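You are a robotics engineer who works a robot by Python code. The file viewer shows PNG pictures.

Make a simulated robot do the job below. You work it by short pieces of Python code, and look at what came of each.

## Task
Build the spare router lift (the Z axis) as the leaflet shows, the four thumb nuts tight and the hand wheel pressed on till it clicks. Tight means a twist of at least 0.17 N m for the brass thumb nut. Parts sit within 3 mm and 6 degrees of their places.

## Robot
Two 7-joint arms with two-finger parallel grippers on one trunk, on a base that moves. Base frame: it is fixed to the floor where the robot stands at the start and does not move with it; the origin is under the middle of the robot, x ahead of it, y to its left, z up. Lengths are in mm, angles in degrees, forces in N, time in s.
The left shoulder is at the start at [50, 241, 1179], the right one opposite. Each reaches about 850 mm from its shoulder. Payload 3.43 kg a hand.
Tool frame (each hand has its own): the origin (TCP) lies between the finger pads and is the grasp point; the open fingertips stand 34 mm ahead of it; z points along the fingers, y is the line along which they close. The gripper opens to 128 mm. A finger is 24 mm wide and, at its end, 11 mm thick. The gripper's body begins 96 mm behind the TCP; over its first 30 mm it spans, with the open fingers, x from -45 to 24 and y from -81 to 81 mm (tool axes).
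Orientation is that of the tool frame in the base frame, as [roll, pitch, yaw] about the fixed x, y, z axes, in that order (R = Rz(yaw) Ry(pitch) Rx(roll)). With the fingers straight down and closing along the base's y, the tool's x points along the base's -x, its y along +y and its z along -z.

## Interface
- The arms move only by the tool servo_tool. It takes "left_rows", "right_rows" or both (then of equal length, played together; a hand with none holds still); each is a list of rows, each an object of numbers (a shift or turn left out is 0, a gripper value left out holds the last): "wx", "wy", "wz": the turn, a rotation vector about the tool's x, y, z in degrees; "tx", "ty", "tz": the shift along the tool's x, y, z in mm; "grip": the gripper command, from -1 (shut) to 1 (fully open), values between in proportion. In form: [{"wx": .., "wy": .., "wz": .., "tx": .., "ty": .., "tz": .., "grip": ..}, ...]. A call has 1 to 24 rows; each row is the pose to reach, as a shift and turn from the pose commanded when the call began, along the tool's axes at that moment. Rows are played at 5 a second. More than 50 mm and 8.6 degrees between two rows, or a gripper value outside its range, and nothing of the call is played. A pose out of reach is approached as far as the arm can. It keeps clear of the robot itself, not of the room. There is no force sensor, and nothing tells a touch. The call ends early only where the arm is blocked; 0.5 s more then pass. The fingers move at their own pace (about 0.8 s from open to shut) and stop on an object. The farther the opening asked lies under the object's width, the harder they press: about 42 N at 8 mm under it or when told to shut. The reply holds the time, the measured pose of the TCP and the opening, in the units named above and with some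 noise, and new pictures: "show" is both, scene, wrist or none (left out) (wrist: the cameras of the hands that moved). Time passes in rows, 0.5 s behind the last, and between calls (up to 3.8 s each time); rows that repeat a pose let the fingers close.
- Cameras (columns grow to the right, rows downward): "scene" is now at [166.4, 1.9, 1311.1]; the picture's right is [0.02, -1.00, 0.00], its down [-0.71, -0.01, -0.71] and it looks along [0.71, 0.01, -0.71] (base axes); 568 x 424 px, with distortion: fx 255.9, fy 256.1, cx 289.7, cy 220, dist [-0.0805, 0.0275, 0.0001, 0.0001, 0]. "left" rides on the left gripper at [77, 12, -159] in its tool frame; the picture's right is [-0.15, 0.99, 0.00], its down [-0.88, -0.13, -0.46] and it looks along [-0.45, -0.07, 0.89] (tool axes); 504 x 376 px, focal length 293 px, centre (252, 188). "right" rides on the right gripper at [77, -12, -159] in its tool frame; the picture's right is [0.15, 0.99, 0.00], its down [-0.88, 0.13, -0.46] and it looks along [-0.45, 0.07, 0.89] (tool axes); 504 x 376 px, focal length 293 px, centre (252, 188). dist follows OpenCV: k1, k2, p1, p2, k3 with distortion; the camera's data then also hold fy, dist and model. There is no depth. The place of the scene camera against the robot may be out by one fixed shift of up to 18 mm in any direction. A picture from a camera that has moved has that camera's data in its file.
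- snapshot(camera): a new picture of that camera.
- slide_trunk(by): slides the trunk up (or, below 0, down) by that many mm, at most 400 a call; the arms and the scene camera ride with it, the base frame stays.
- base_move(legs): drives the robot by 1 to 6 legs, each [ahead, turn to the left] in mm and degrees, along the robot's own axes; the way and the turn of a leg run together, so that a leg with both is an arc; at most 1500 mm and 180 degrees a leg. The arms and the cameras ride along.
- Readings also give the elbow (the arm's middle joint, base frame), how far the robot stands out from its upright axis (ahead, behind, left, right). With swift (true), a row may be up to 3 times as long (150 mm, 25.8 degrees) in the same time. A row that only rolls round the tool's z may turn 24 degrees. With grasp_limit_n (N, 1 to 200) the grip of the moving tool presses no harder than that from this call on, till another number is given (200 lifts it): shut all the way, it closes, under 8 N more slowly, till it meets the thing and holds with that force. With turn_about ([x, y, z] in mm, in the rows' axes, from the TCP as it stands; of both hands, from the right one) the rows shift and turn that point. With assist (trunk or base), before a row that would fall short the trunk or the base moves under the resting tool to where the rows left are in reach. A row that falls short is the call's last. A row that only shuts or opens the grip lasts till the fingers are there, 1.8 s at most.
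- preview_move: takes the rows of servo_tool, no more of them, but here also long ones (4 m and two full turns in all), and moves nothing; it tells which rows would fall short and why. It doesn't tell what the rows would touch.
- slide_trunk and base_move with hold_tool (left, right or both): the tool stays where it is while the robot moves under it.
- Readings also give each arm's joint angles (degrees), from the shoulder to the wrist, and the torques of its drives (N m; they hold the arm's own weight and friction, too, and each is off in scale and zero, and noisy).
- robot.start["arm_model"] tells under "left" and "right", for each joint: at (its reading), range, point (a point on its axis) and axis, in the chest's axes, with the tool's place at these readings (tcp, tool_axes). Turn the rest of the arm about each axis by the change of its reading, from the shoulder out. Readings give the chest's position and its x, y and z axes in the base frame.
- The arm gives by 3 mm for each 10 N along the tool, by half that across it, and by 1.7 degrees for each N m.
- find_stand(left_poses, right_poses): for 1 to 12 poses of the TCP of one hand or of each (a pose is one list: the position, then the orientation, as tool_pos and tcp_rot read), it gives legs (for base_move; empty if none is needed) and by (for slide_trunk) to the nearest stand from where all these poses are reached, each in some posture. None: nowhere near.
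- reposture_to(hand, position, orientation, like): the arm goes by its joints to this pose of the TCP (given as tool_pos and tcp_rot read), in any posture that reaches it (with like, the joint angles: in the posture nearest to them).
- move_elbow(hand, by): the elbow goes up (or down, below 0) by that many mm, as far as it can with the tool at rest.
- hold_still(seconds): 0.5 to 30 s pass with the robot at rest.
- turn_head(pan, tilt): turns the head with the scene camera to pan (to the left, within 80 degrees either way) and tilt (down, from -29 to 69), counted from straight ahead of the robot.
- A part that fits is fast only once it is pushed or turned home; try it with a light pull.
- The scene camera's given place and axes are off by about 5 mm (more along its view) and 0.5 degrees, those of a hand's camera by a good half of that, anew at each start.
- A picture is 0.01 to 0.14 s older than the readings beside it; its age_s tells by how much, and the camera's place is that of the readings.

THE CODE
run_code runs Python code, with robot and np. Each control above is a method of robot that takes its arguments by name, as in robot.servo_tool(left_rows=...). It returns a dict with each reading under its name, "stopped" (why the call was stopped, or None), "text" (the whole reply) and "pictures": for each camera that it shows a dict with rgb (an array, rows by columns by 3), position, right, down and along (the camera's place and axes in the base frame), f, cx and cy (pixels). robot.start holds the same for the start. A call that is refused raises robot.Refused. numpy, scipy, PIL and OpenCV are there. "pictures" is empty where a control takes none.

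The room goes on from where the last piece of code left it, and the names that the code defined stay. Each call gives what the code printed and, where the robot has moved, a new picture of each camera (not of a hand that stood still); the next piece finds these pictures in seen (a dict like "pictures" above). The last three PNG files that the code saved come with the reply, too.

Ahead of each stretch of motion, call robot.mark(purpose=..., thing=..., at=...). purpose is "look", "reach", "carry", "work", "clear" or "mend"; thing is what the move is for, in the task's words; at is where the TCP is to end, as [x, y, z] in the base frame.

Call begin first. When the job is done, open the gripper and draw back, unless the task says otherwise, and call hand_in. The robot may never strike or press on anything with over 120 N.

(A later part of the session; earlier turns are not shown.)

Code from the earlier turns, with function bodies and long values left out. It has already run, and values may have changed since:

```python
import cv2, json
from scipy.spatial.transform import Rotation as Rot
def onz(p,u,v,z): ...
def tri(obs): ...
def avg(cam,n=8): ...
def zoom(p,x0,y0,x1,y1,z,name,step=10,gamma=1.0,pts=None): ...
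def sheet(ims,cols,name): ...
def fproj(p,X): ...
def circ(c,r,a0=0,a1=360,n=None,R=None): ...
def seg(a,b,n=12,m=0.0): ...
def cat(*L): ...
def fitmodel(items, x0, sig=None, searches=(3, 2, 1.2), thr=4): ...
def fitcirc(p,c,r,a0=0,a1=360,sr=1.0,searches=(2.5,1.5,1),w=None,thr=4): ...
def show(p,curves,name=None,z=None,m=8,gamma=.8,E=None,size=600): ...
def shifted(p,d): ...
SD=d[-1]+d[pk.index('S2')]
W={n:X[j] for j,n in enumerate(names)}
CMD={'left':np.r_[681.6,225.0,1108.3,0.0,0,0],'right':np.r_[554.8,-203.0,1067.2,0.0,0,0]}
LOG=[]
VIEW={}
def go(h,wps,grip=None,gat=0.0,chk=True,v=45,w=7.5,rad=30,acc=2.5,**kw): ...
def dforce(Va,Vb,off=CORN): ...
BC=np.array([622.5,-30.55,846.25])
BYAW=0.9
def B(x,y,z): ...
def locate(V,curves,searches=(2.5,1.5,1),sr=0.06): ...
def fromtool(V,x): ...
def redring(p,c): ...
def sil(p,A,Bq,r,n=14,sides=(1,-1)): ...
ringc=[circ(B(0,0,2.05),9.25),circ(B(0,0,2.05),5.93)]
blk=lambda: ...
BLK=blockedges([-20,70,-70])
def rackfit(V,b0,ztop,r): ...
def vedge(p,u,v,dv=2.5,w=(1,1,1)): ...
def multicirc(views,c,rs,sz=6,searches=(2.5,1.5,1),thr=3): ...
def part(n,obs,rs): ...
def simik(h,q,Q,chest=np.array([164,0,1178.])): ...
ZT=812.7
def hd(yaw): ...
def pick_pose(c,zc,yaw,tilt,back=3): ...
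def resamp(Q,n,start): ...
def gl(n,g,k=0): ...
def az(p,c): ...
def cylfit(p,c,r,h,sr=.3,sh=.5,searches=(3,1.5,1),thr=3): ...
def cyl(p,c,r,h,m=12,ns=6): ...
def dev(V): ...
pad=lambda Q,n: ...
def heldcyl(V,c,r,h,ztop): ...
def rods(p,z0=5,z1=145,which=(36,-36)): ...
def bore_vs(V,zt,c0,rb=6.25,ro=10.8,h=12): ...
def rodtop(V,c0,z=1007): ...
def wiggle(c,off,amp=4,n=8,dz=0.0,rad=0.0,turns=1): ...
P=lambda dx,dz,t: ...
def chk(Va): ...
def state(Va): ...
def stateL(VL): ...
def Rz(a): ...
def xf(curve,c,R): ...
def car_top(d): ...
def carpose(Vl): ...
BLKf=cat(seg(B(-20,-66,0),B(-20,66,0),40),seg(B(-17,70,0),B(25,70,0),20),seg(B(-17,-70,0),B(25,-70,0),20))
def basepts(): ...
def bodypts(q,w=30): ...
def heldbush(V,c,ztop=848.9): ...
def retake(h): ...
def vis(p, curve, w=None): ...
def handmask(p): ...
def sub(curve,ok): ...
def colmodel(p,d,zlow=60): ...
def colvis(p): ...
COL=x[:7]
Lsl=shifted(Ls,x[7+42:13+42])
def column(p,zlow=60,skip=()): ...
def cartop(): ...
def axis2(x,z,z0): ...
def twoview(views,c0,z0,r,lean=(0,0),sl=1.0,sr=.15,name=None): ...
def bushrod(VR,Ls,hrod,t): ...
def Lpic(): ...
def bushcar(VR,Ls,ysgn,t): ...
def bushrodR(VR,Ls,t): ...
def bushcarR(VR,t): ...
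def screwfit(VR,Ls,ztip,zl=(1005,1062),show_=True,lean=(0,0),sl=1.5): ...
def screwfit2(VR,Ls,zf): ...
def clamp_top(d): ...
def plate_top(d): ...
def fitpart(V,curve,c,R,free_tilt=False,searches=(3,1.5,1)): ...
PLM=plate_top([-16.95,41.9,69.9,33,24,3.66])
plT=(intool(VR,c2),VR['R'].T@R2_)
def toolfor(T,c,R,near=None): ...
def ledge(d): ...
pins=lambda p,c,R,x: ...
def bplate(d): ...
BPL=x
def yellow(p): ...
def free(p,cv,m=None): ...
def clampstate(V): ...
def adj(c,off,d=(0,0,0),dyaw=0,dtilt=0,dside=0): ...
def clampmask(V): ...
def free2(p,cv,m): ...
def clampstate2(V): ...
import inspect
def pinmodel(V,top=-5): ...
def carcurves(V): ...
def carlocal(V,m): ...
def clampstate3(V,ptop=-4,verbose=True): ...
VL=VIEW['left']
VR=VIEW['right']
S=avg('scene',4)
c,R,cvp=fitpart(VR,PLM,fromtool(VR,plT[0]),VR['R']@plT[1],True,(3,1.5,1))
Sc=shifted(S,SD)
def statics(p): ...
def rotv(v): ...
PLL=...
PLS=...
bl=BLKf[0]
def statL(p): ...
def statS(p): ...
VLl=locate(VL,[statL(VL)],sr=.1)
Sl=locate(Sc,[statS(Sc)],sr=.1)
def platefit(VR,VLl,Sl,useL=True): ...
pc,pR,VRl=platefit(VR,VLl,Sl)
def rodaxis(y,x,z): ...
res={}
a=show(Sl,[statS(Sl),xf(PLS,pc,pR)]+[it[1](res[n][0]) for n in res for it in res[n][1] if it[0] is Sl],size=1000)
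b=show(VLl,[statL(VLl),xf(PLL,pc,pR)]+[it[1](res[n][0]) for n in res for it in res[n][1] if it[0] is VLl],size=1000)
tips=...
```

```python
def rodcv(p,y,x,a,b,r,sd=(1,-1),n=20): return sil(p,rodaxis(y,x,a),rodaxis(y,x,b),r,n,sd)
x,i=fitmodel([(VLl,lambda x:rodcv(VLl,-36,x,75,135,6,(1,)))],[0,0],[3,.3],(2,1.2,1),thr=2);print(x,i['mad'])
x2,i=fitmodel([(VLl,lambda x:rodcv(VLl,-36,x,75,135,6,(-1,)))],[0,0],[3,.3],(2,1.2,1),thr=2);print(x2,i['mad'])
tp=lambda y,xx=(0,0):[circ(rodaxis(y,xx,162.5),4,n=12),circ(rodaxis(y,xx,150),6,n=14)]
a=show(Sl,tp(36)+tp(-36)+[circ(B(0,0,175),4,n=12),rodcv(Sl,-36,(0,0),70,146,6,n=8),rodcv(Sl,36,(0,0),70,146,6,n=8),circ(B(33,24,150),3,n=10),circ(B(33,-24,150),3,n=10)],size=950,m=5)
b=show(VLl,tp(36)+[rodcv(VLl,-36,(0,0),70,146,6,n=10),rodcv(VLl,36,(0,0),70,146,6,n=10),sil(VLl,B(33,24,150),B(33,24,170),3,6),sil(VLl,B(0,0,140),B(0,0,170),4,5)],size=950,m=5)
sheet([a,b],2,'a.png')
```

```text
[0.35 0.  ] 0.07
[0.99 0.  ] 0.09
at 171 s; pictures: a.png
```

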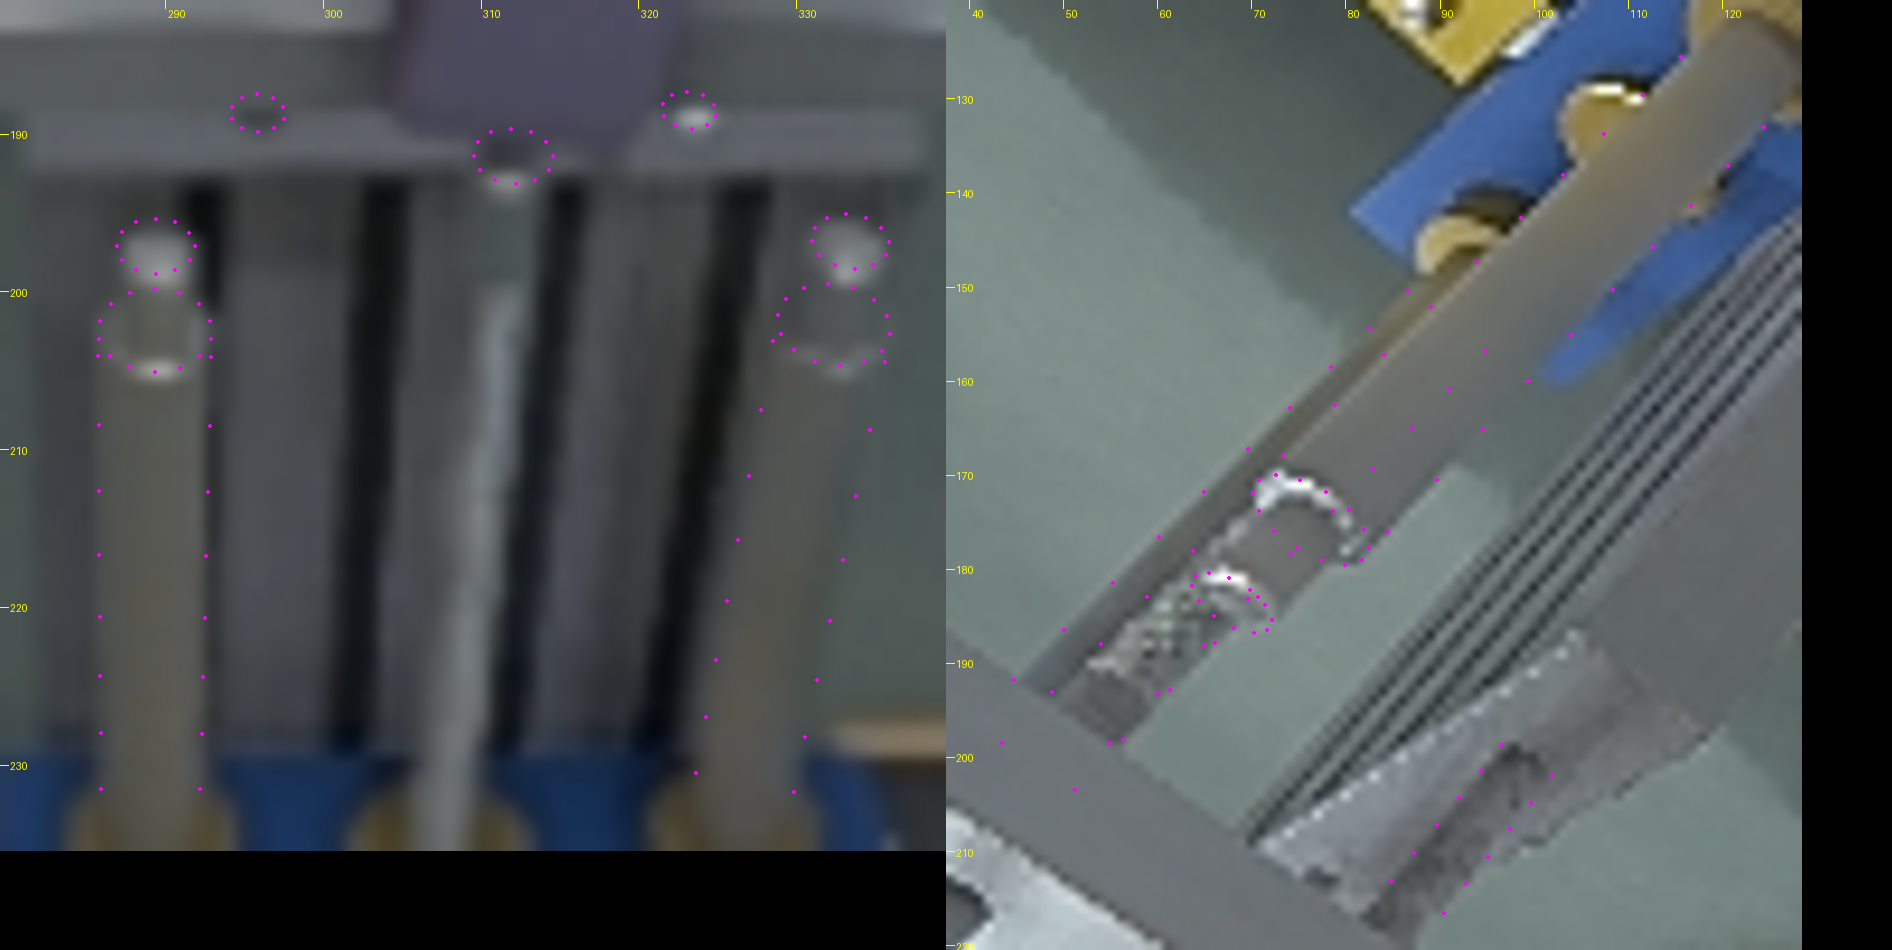

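```python
d=B(0,0,190.5)-pc
tgt=adj(CMD['right'],plT[0],d*np.array([.9,.9,1]))
robot.mark(purpose='carry',thing='top plate',at=list(adj(tgt,plT[0],(0,0,-28.5))[:3]))
go('right',tgt,v=12)
def platestate(useL=True):
    global VLl,Sl,pc,pR,VRl,VR
    VR=VIEW['right'];S=avg('scene',6);Sc=shifted(S,SD)
    VL=retake('left');VL=VIEW['left'] if VL is None else VL
    return VR,Sc,VL
```

```text
right #100 t 171.8 cmd [ 636.51  -36.41 1062.36  -89.01  -11.86   -0.18] dev [-0.81  0.71  0.74] [-1.36  1.31  1.  ] [-0.25 -0.35 -0.24] w 58.8 
   q [109.4  23.4 -95.8  88.  -66.4  81.9 -27. ] tau [14.35 -0.98  6.7  -2.    0.14 -0.38  0.01] elb [492.2, -346.5, 1274.1] chest [164.4, -0.8, 1177.4]
at 172 s; pictures: scene, right
```

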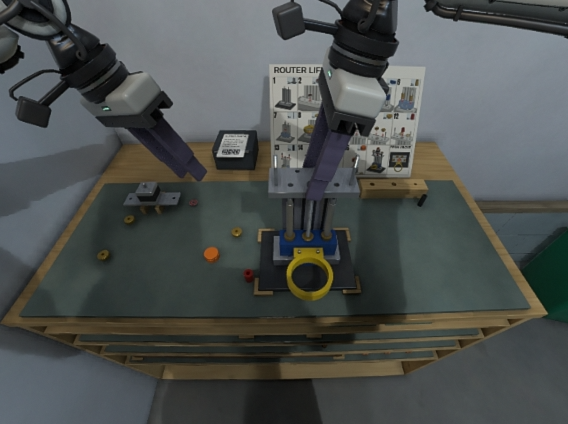

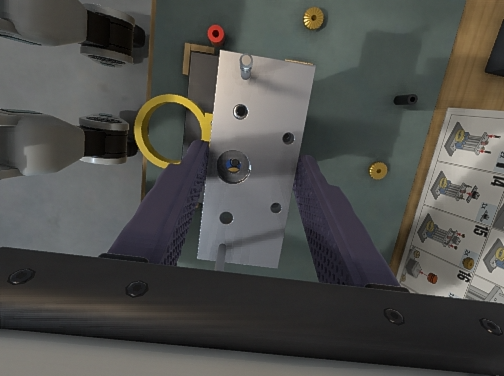

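```python
def hidden_by_plate(p,cv,c,R):
    m=np.zeros(p['rgb'].shape[:2],np.uint8)
    P=np.array([[x,y,z] for x in(-17,42) for y in(-70,70) for z in(0,-12)],float)@R.T+c
    cv2.fillConvexPoly(m,cv2.convexHull(fproj(p,P).round().astype(np.int32)),1);m=cv2.dilate(m,np.ones((5,5),np.uint8))>0
    iu=np.clip(fproj(p,cv[0]).round().astype(int),0,np.array(m.shape[::-1])-1);return sub(cv,~m[iu[:,1],iu[:,0]])
VLl0=VLl;Sl0=Sl
def relocate(V0,rgb,mask):
    # same camera as before: check by static image registration
    a=cv2.cvtColor(V0['rgb'],cv2.COLOR_RGB2GRAY).astype(np.float32);b=cv2.cvtColor(rgb,cv2.COLOR_RGB2GRAY).astype(np.float32)
    x0,y0,x1,y1=mask
    w=np.eye(2,3,dtype=np.float32)
    _,w=cv2.findTransformECC(a[y0:y1,x0:x1],b[y0:y1,x0:x1],w,cv2.MOTION_TRANSLATION,(3,50,1e-5),None,1)
    V=dict(V0);V['rgb']=rgb;V['cx']=V0['cx']+w[0,2];V['cy']=V0['cy']+w[1,2];print('img shift',w[:,2]);return V
def platestate():
    global VLl,Sl,pc,pR,VRl,VR
    VR=VIEW['right']
    Sl=relocate(Sl0,avg('scene',6)['rgb'],(250,225,365,300));VLl=relocate(VLl0,avg('left',6)['rgb'],(100,20,240,150))
    pc,pR,VRl=platefit(VR,VLl,Sl)
    ax=lambda x,y,z,r:circ(pc+pR@np.array([x,y,(B(0,0,z)[2]-pc[2])]),r,n=16)
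    a=show(VRl,[ax(0,36,162.5,4),ax(0,0,175,4),ax(33,24,175.5,3),ax(33,-24,175.5,3),ax(0,-36,162.5,4)],size=1100)
    b=show(VLl,[xf(PLL,pc,pR)],size=700);c_=show(Sl,[xf(PLS,pc,pR)],size=700)
    a.save('a.png');sheet([b,c_],2,'b.png')
platestate()
```

```text
img shift [-0.    0.01]
img shift [-0.06  0.08]
part [ 622.53  -31.18 1036.54] [-0.49 -0.32 -0.01] mad 0.16 118 sd [0.04 0.05 0.19 0.23 0.46 0.04]
plate shift [-0.4  -0.22  0.24  0.53  0.04 -0.05] mad 0.16 sd [0.06 0.08 0.08 0.06 0.11 0.07]
plate in B [ -0.38  -0.85 190.53] [ 0.39 -0.05 -0.25]
at 172 s; pictures: a.png, b.png
```

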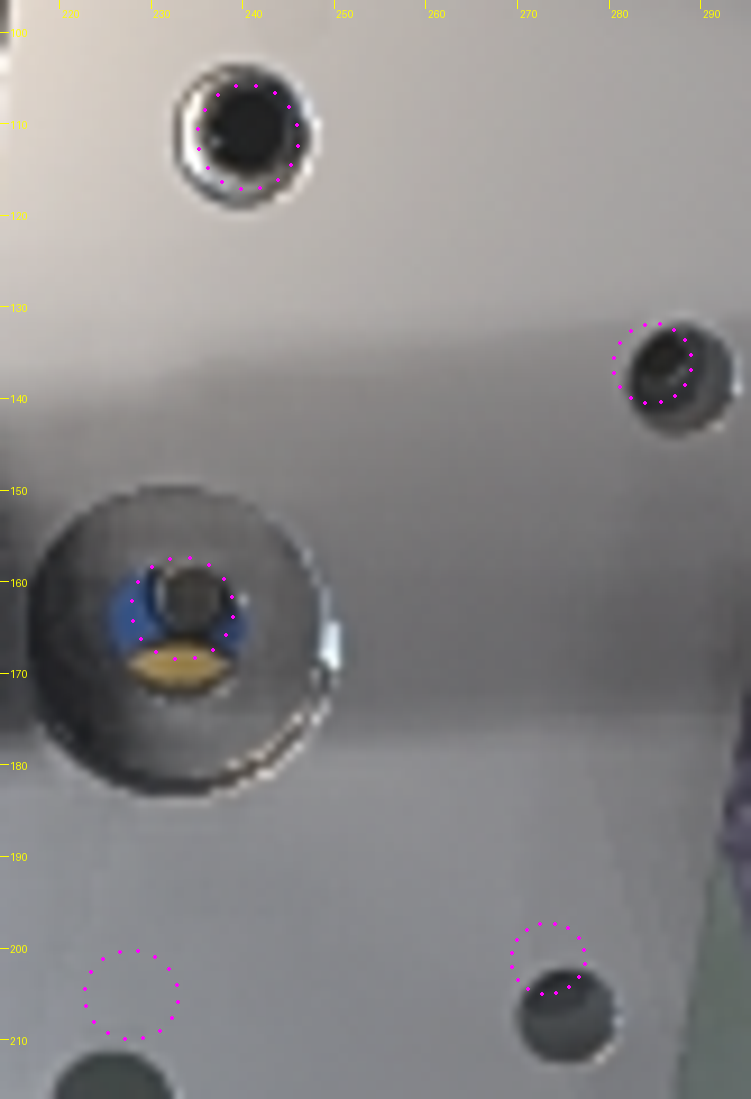

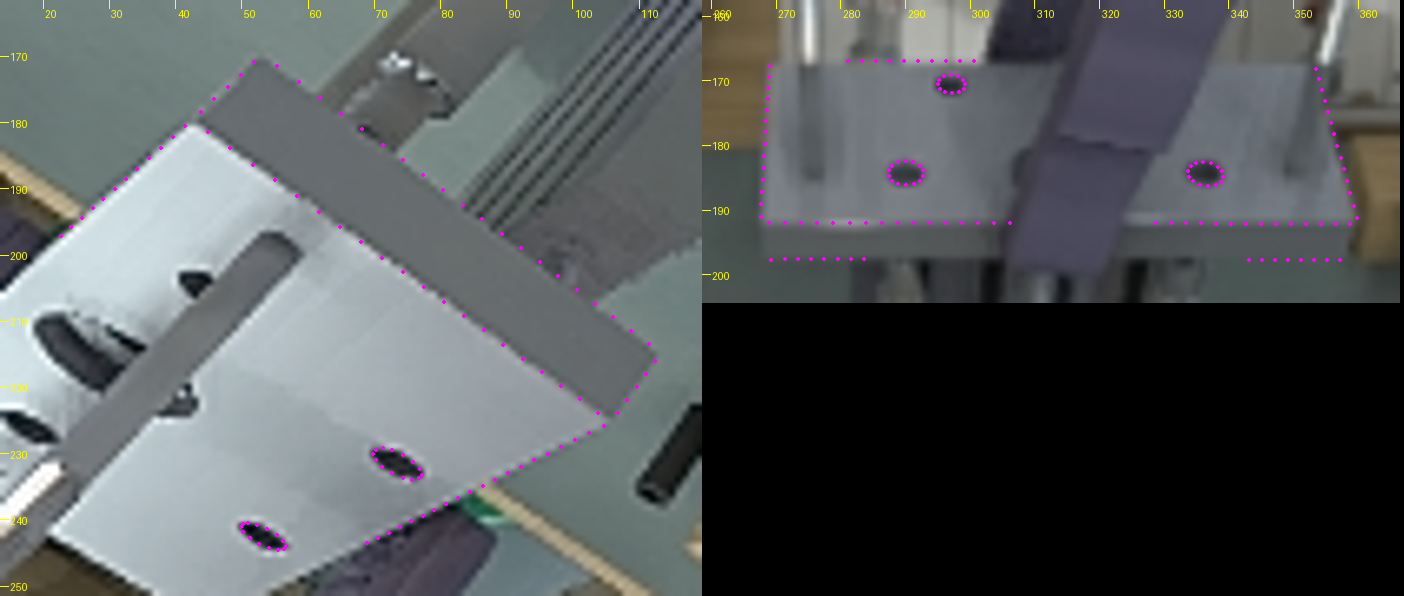

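```python
Vfree=VIEW['right']
t1=adj(CMD['right'],plT[0],(.3,.55,-2),dyaw=.2);t2=adj(t1,plT[0],(0,0,-5.5))
go('right',[t1,t2],v=2.5,rad=1)
platestate();print(dforce(Vfree,VIEW['right'],plT[0]))
```

```text
right #101 t 173.1 cmd [ 636.82  -35.81 1054.86  -88.81  -11.86   -0.18] dev [-1.52  0.01 -0.66] [-2.05  0.78  1.15] [-0.08 -0.25 -0.28] w 58.8 
   q [108.8  23.4 -96.1  88.5 -66.9  81.3 -27.3] tau [14.22  0.18  7.11 -1.75  0.03 -0.48  0.  ] elb [492.0, -348.4, 1268.5] chest [164.3, -0.8, 1177.4]
img shift [0.01 0.  ]
img shift [0.03 0.08]
part [ 622.09  -31.3  1028.4 ] [-0.44 -0.57 -0.01] mad 0.2 121 sd [0.04 0.05 0.2  0.23 0.46 0.04]
plate shift [-0.46  0.31  1.    0.53  0.22  0.12] mad 0.13 sd [0.06 0.08 0.08 0.06 0.11 0.07]
plate in B [ -0.88  -0.42 183.15] [ 0.34 -0.07  0.29]
(array([-0.5 ,  0.01, -0.51]), array([-0.5]))
at 173 s; pictures: scene, right, a.png, b.png
```

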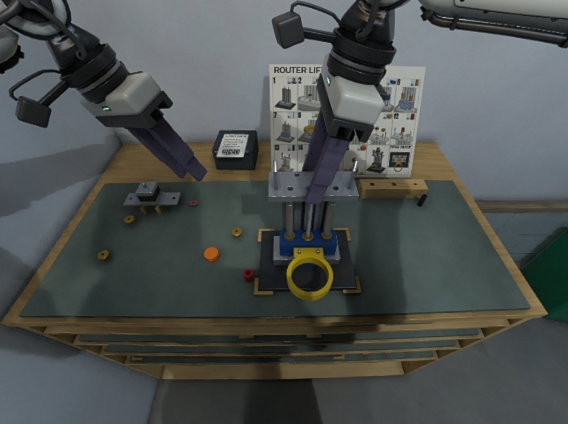

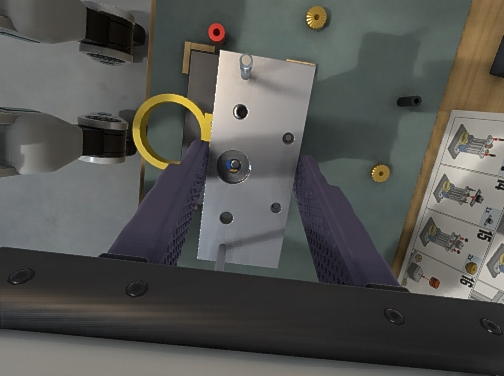

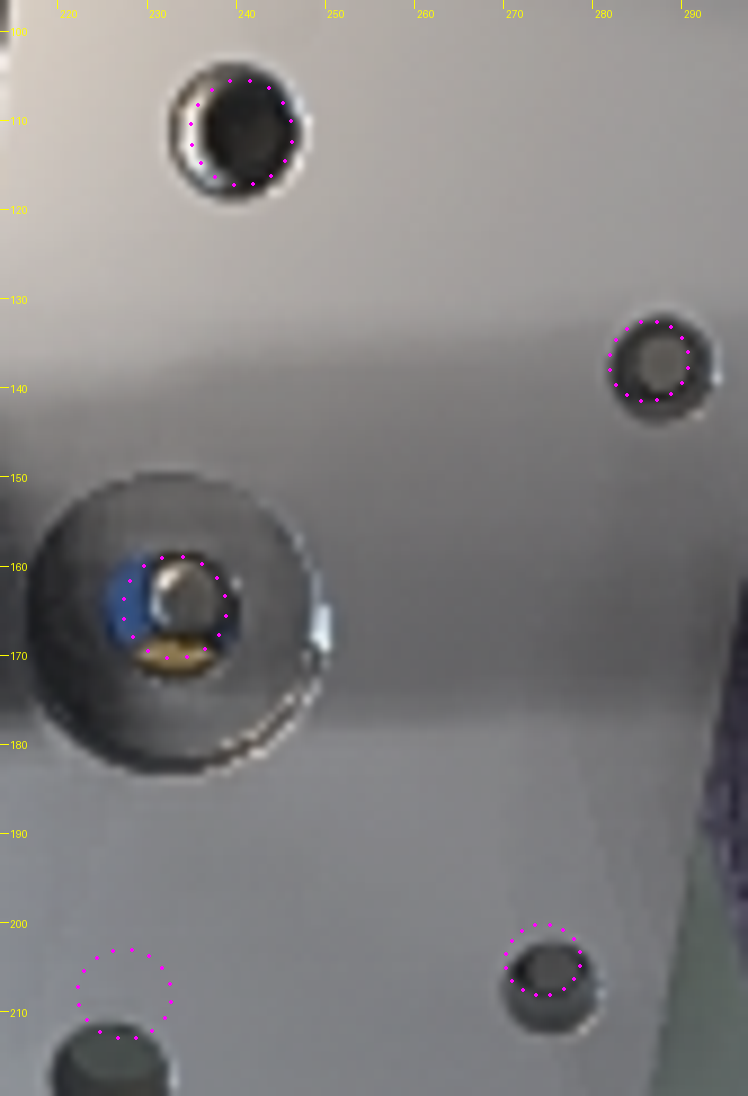

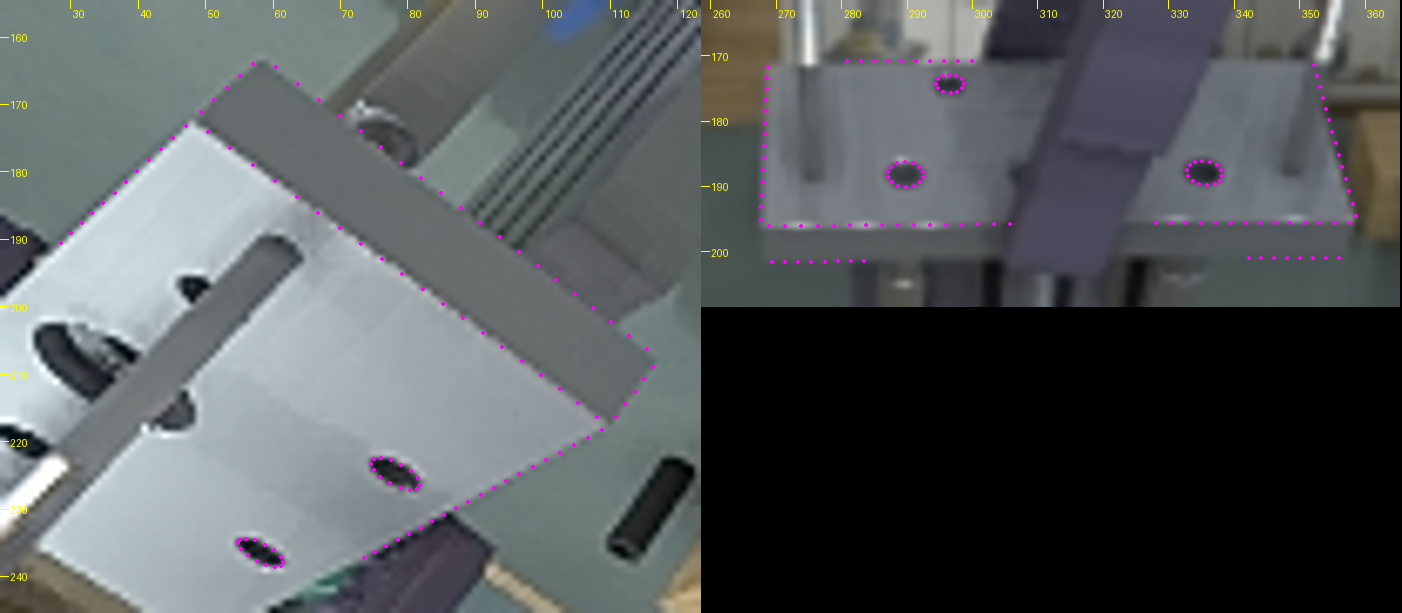

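```python
t1=adj(CMD['right'],plT[0],(.9,.3,-4),dyaw=-.1);t2=adj(t1,plT[0],(0,0,-8.7))
go('right',[t1,t2],v=3.5,rad=1)
platestate();print(dforce(Vfree,VIEW['right'],plT[0]))
```

```text
right #102 t 174.9 cmd [ 637.71  -35.54 1042.16  -88.91  -11.86   -0.18] dev [ 0.69 -1.66  0.34] [-2.11  0.85  1.12] [ 0.05 -0.28 -0.32] w 58.8 
   q [107.5  23.6 -96.8  89.  -68.   80.1 -27.4] tau [14.   -0.06  7.18 -1.71 -0.03 -0.49 -0.02] elb [492.9, -347.0, 1263.0] chest [164.3, -0.8, 1177.4]
img shift [ 0.01 -0.  ]
img shift [-0.01  0.12]
part [ 623.97  -31.92 1016.22] [-0.25 -1.69  0.01] mad 0.23 119 sd [0.04 0.05 0.18 0.24 0.51 0.04]
plate shift [-0.82  0.17 -0.31  0.41  1.14  0.12] mad 0.18 sd [0.07 0.09 0.09 0.07 0.12 0.08]
plate in B [  0.64  -1.21 169.67] [ 0.43 -0.24  0.34]
(array([-0.66, -0.05, -0.2 ]), array([-0.27]))
at 175 s; pictures: scene, right, a.png, b.png
```

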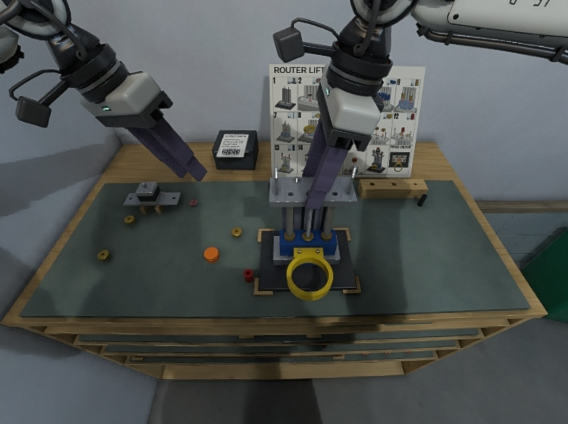

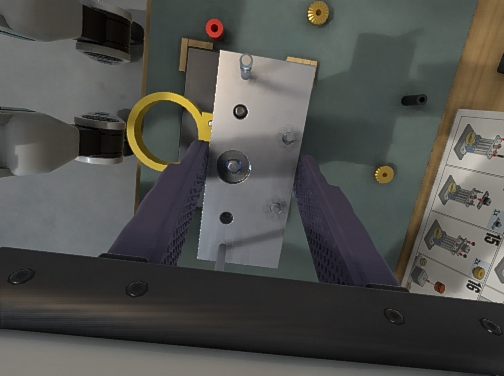

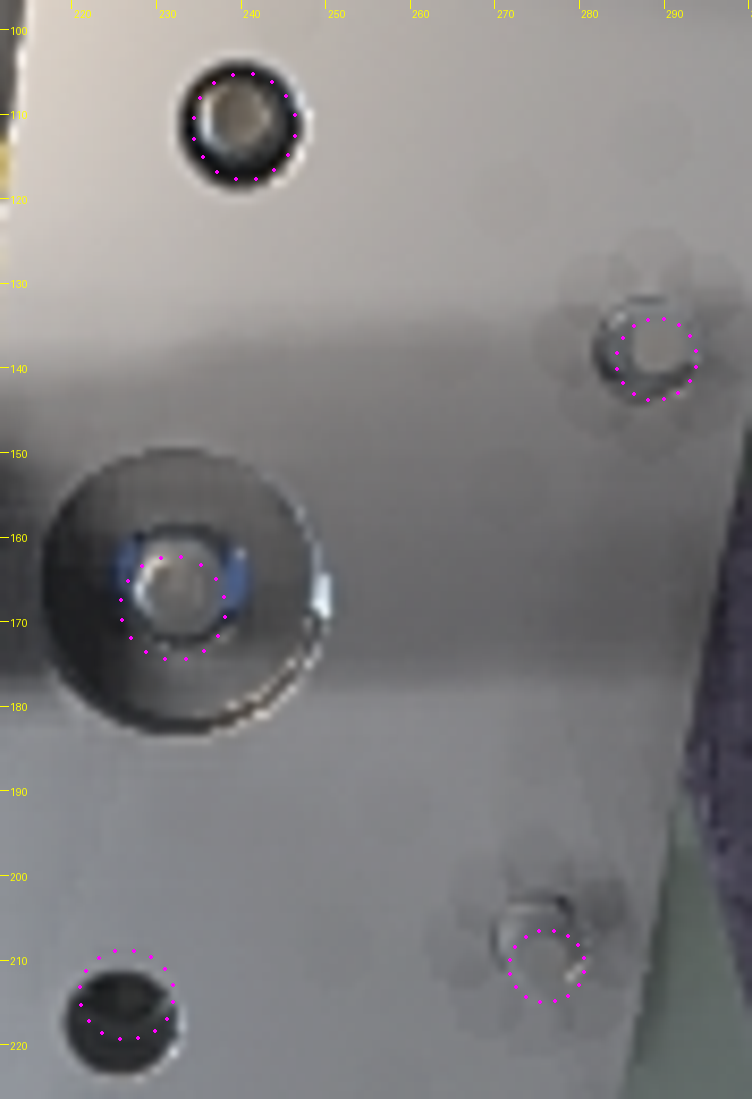

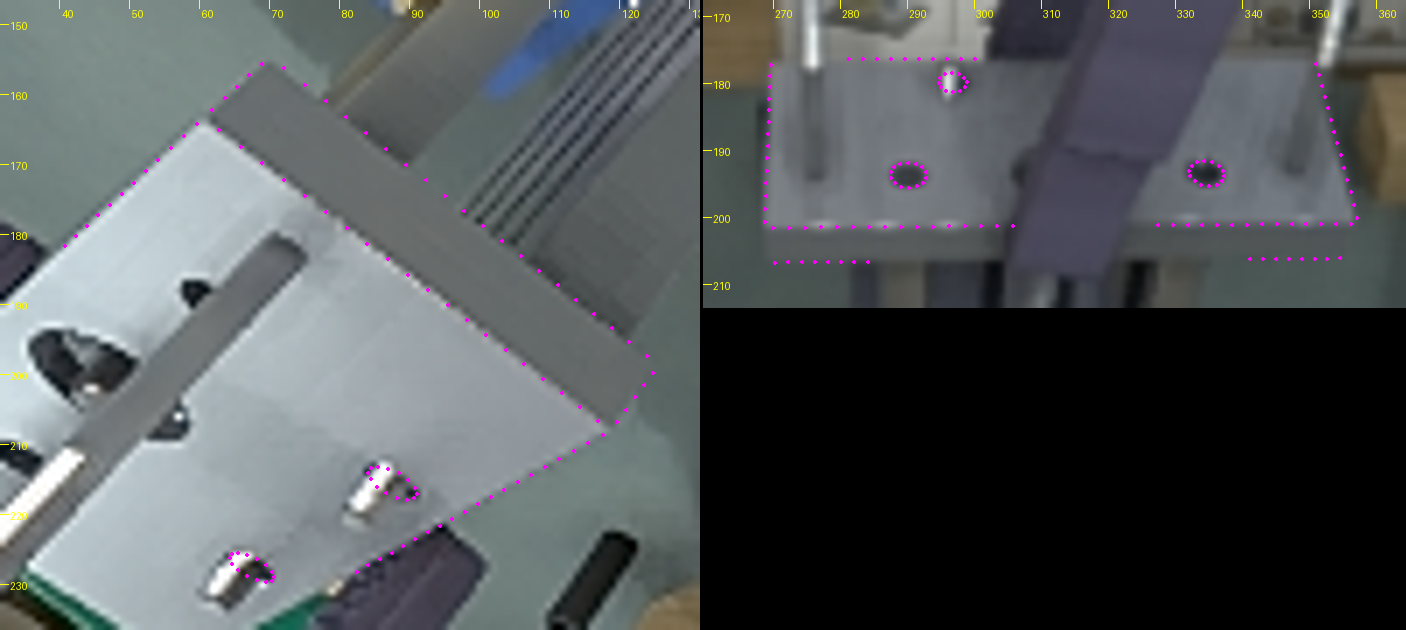

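```python
t2=adj(CMD['right'],plT[0],(-.5,.7,-8.8),dyaw=-.1)
go('right',[t2],v=3.5,rad=1)
platestate();print(dforce(Vfree,VIEW['right'],plT[0]))
```

```text
right #103 t 176.3 cmd [ 637.21  -34.86 1033.36  -89.01  -11.86   -0.18] dev [-0.11  1.46  1.34] [0.32 0.6  2.37] [ 0.17 -0.26 -0.19] w 58.8 
   q [106.8  23.5 -97.1  89.3 -68.7  79.3 -27.1] tau [14.24 -0.82  6.47 -1.33 -0.22 -0.46  0.06] elb [494.2, -347.2, 1259.3] chest [164.2, -0.8, 1177.4]
img shift [ 0.01 -0.01]
img shift [0.03 0.14]
part [ 624.5   -29.64 1008.74] [-0.75 -0.3   0.1 ] mad 0.29 116 sd [0.04 0.05 0.21 0.26 0.51 0.05]
plate shift [-1.37 -0.87 -0.34  0.94  0.19 -0.05] mad 0.21 sd [0.07 0.1  0.1  0.07 0.13 0.08]
plate in B [  0.64   0.03 162.16] [0.45 0.08 0.26]
(array([-1.05, -0.06,  1.33]), array([1.22]))
at 176 s; pictures: scene, right, a.png, b.png
```

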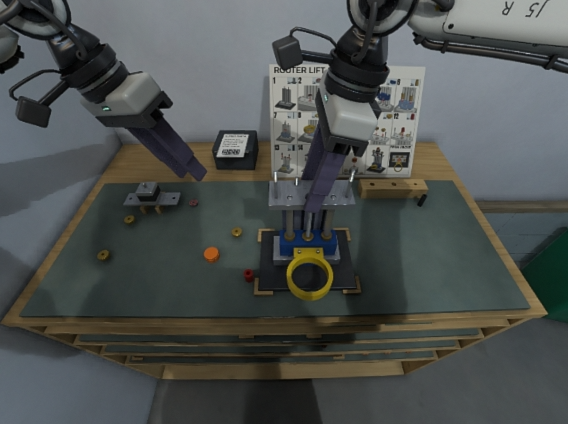

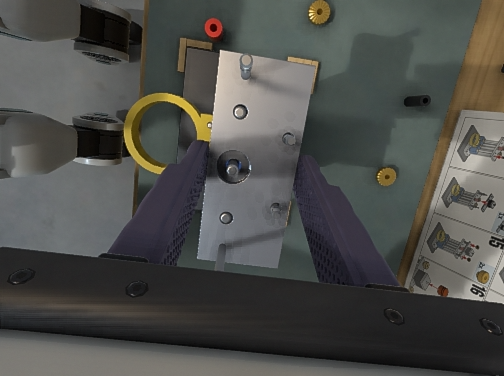

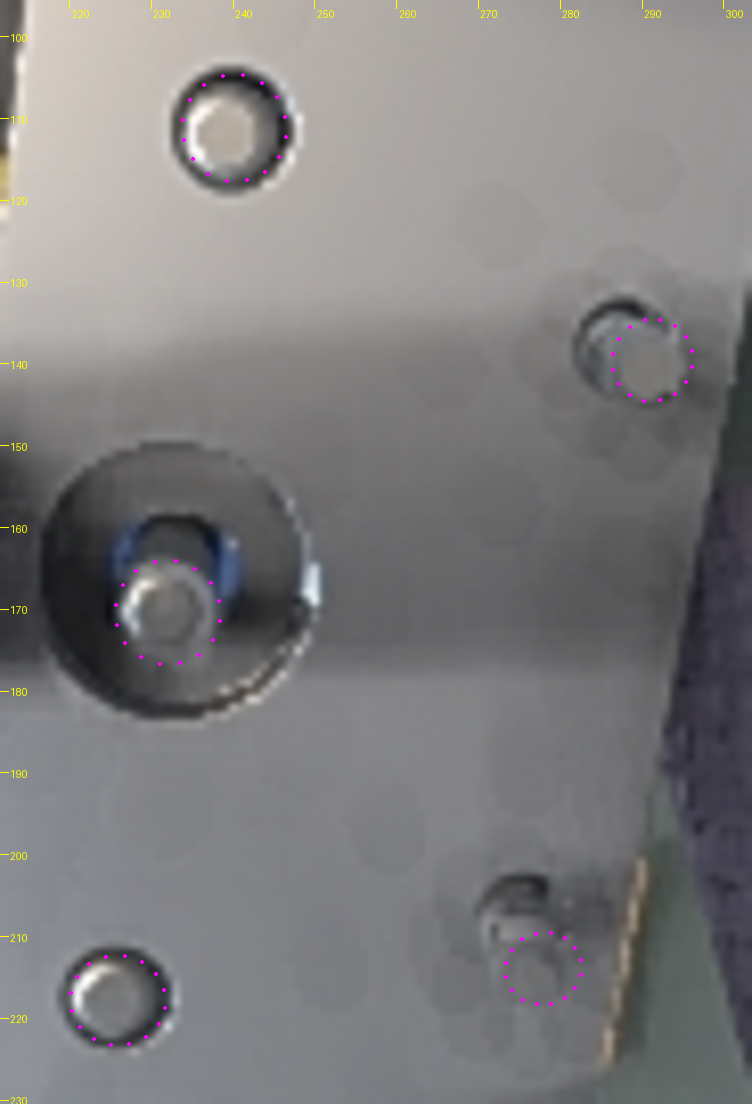

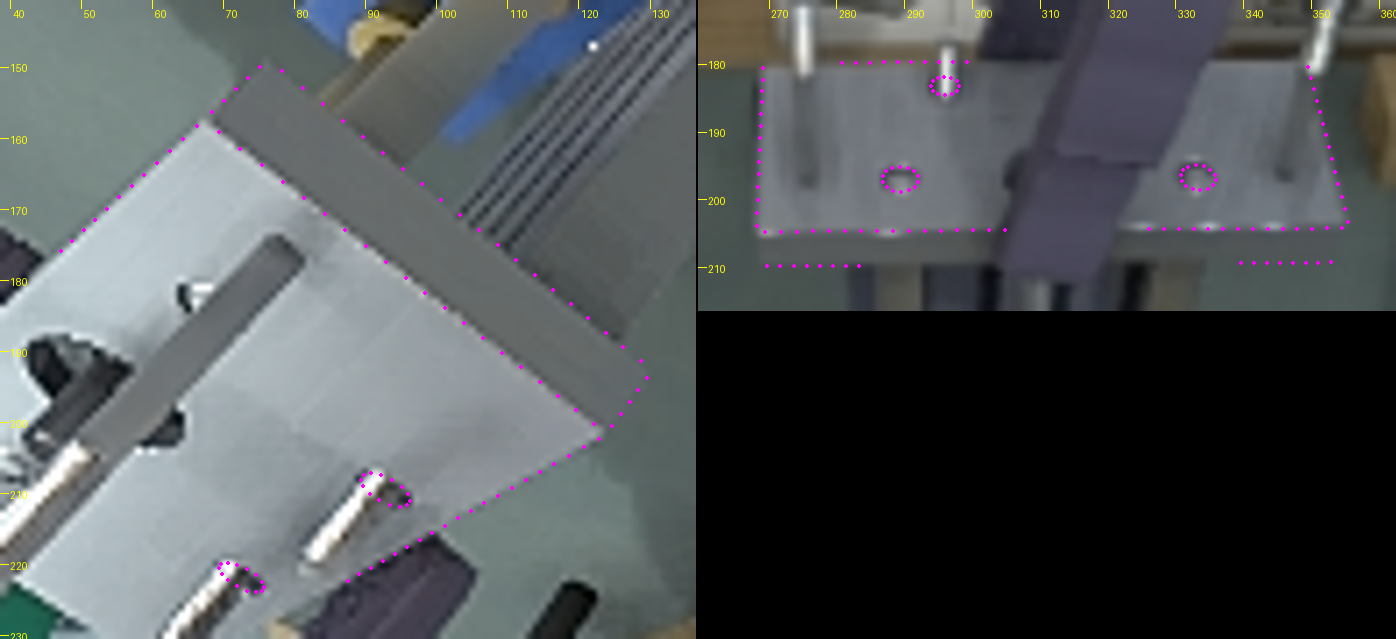

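```python
print({k:np.round(v,1) for k,v in W.items()})
ims=[zoom(VLl,370,20,504,130,6,None,10,.7),zoom(VLl,235,70,285,110,14,None,10,.7),zoom(VRl,365,155,410,195,15,None,10,.7),zoom(Sl,115,170,215,230,8,None,10,.7)]
sheet(ims,2,'a.png')
zoom(LOG[86],0,0,504,300,3,'b.png',20,.7)
```

```text
{'bearL': array([791.3, 258.9, 820.2]), 'bearR': array([ 592.4, -358.6,  818.7]), 'bush1': array([ 693.1, -223.8,  848.8]), 'cbL': array([772.3, 195.5, 852.9]), 'cbR': array([756.7, 125.4, 852.9]), 'coup': array([576.6,  89.6, 837.5]), 'hL': array([621.9,   5.3, 846.4]), 'hR': array([623.1, -66.5, 846.2]), 'nutA': array([692. , 129.7, 826.7]), 'pk': array([622.5, -30.5, 846.2]), 'wheel': array([629.2, 177.5, 830.7]), 'stopR': array([ 768.5, -268.5,  825.1]), 'stopL': array([681.7, 433.2, 825.3]), 'bush2': array([ 832.3, -158.9,  847.7]), 'nutD': array([825.5, -44.4, 825.6]), 'nutB': array([625.5, 427.2, 826.9]), 'nutC': array([730.3, 407.8, 827.3])}
at 176 s; pictures: a.png, b.png
```

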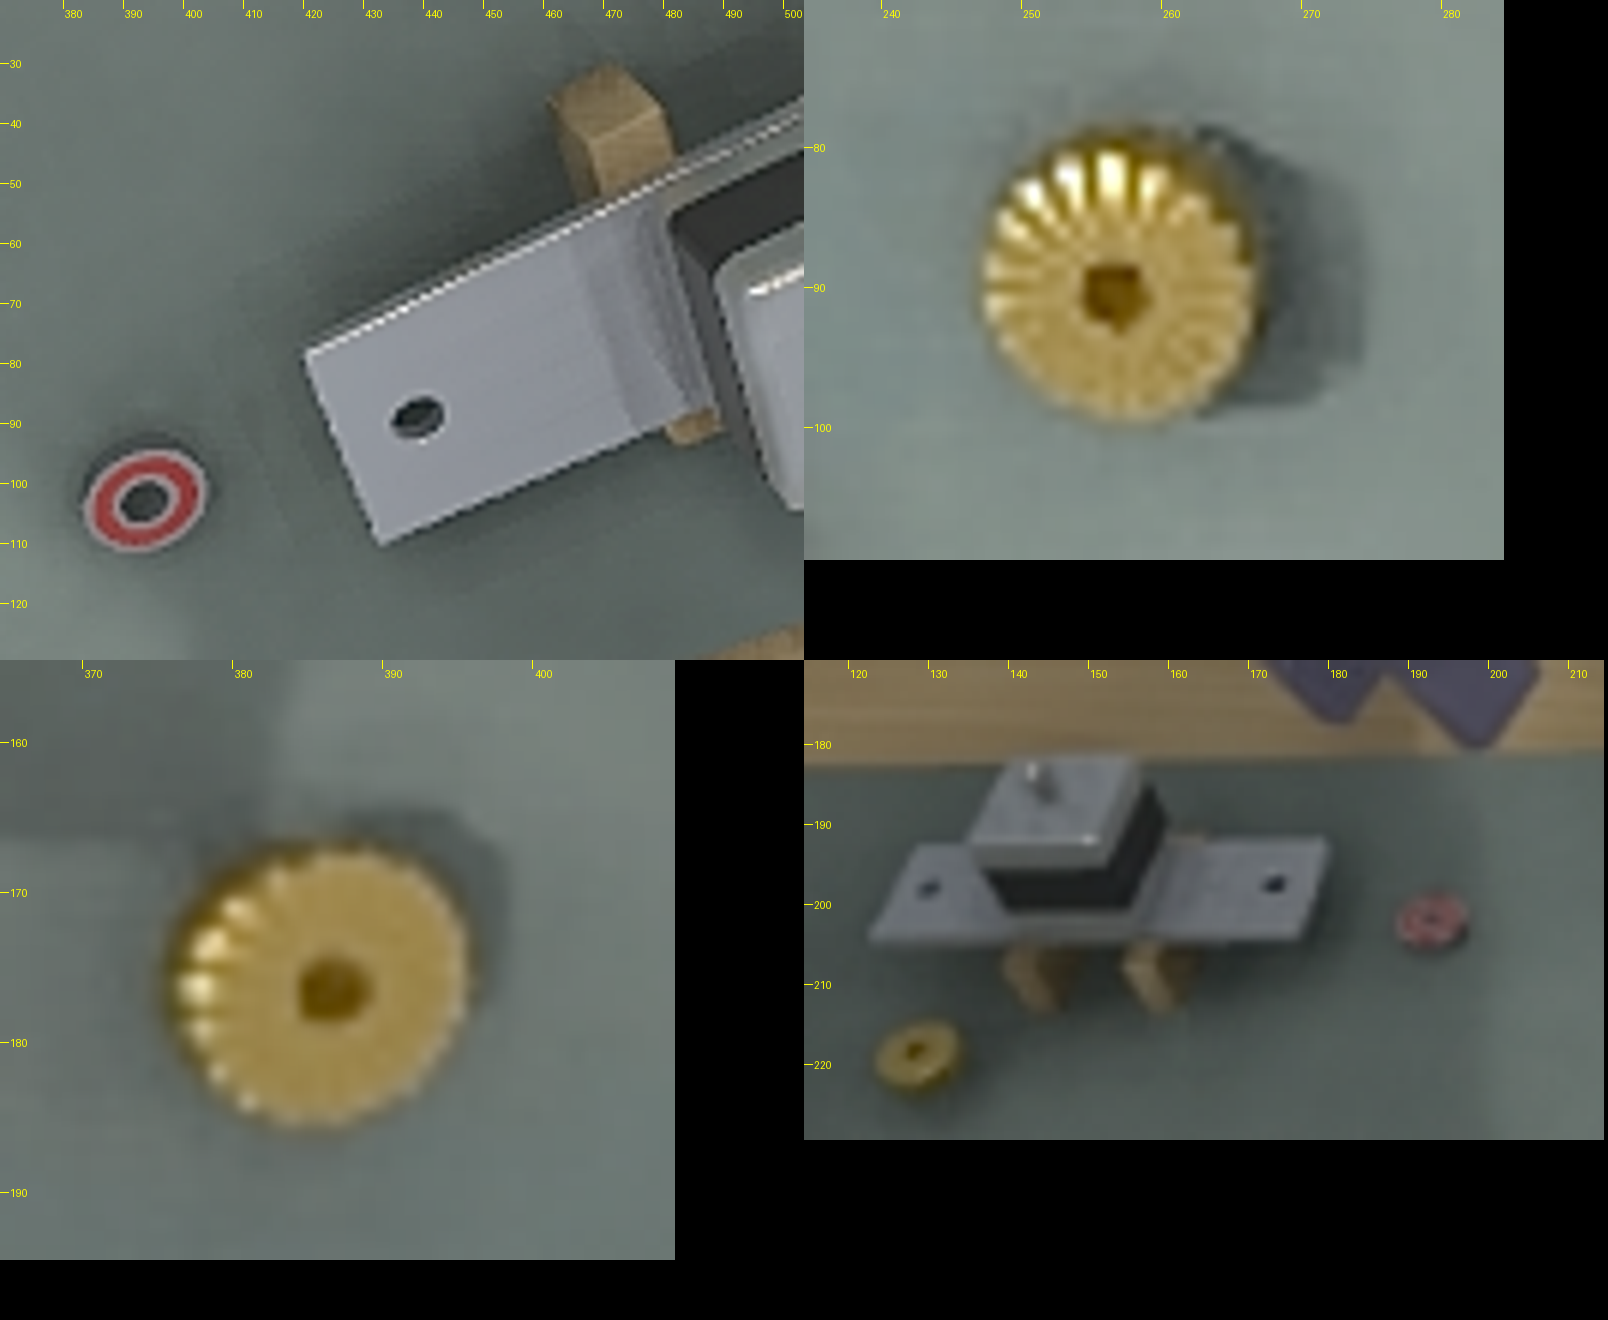

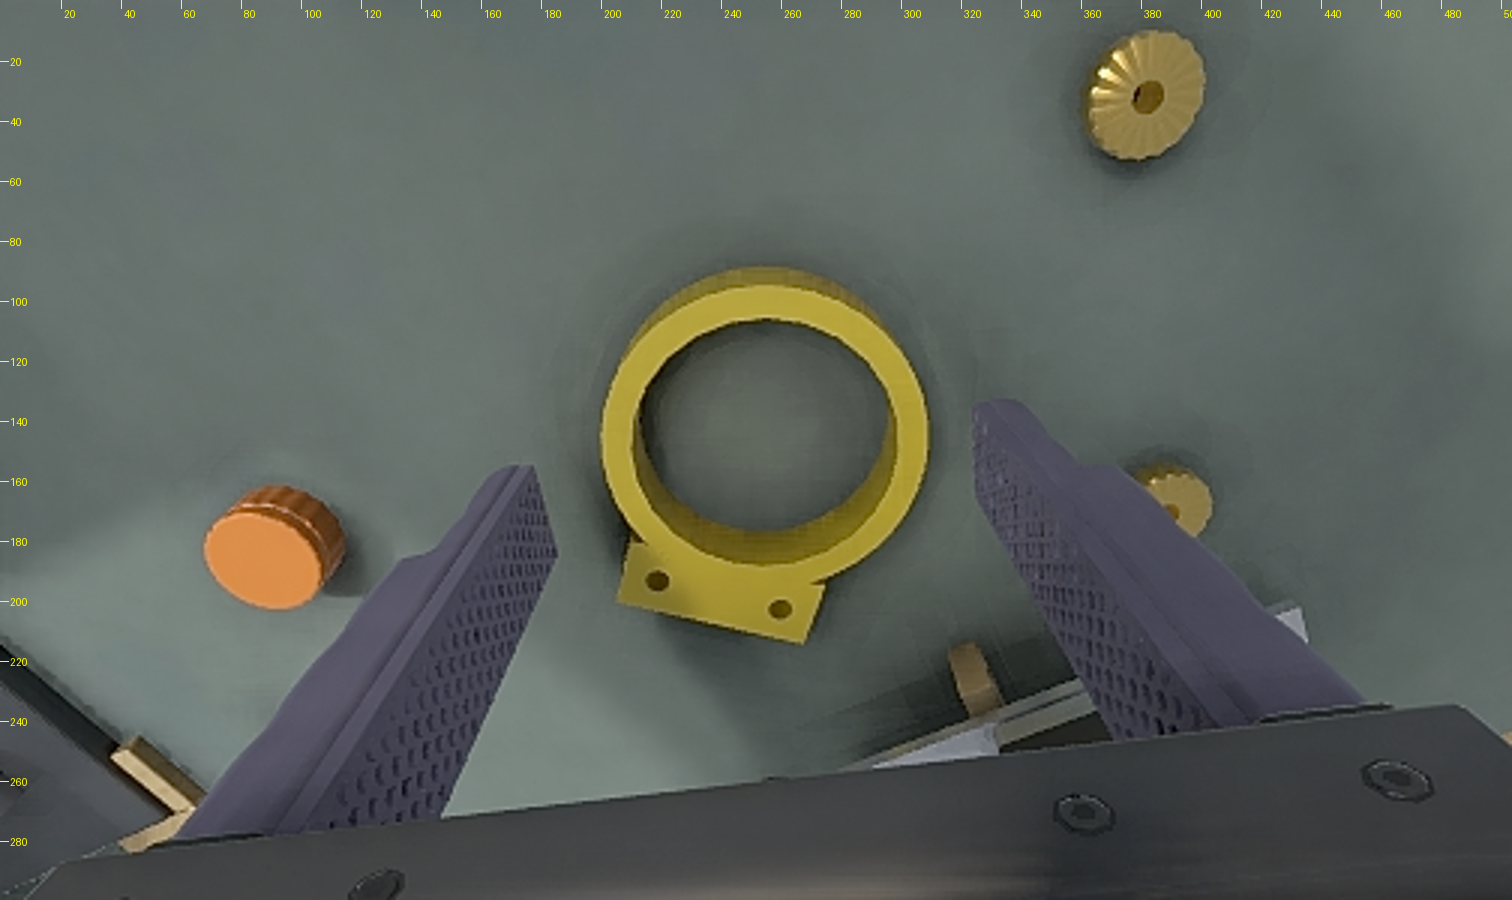

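```python
for nm,a,b in (('FR',(420.3,78.3),(176.2,204.2)),('BR',(432.7,110),(180,191.7)),('hole',(438.8,88.8),(173.3,197.5)),('bear',(393.4,102.8),(192.7,201.9)),('blk',(470,31),(159.5,213.8))):
    print(nm,tri([(VLl,*a),(Sl,*b)]))
print(onz(Sl,130,198,848),onz(Sl,122.3,204.5,848))
print(redring(VLl,np.array([791.3,258.9,ZT+7])))
for k in (99,100,101):pass
cA=fitcirc(VLl,[692,129.7,826.5],3,sr=.3)[:2];cD=fitcirc(VRl,[825.5,-44.4,826.5],3,sr=.3)[:2];print(cA,cD)
print(tri([(VLl,256.6,90.6),(VRl,319,11)]))
print('spacer1',tri([(VLl,268.6,194.3),(VRl,426.5,99.7)]))
sheet([zoom(VLl,255,170,285,205,20,None,10,.5),zoom(VRl,398,88,438,114,20,None,10,.5),zoom(VLl,100,215,135,245,20,None,10,.5),zoom(VRl,300,0,340,30,20,None,10,.7)],2,'a.png')
```

```text
FR (array([770.91, 292.75, 833.46]), [array([ 0.1, -0.6]), array([ 0.1, -0.2])])
BR (array([810.88, 292.56, 838.46]), [array([ 0. , -0.1]), array([ 0., -0.])])
hole (array([789.03, 304.13, 838.88]), [array([ 0. , -0.1]), array([ 0., -0.])])
bear (array([793.06, 259.54, 818.45]), [array([ 0.1, -0.3]), array([ 0.1, -0.1])])
blk (array([762.62, 346.  , 804.42]), [array([-0.2,  0.5]), array([-0.1,  0.1])])
[778.68 412.33 848.  ] [755.98 423.26 848.  ]
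ring [793.4  259.45 819.7 ] 9.418735807205667 [793.35 259.52 819.7 ] 5.632642519752526
[793.37 259.49 819.7 ]
(array([692.57, 130.05, 826.5 ]), np.float64(3.009690773001784)) (array([823.76, -42.14, 826.5 ]), np.float64(3.010246557729969))
(array([691.22, 131.94, 830.93]), [array([-0., -0.]), array([ 0.1, -0. ])])
spacer1 (array([831.81,  56.63, 850.82]), [array([0. , 0.1]), array([-0.1,  0. ])])
at 176 s; pictures: a.png
```

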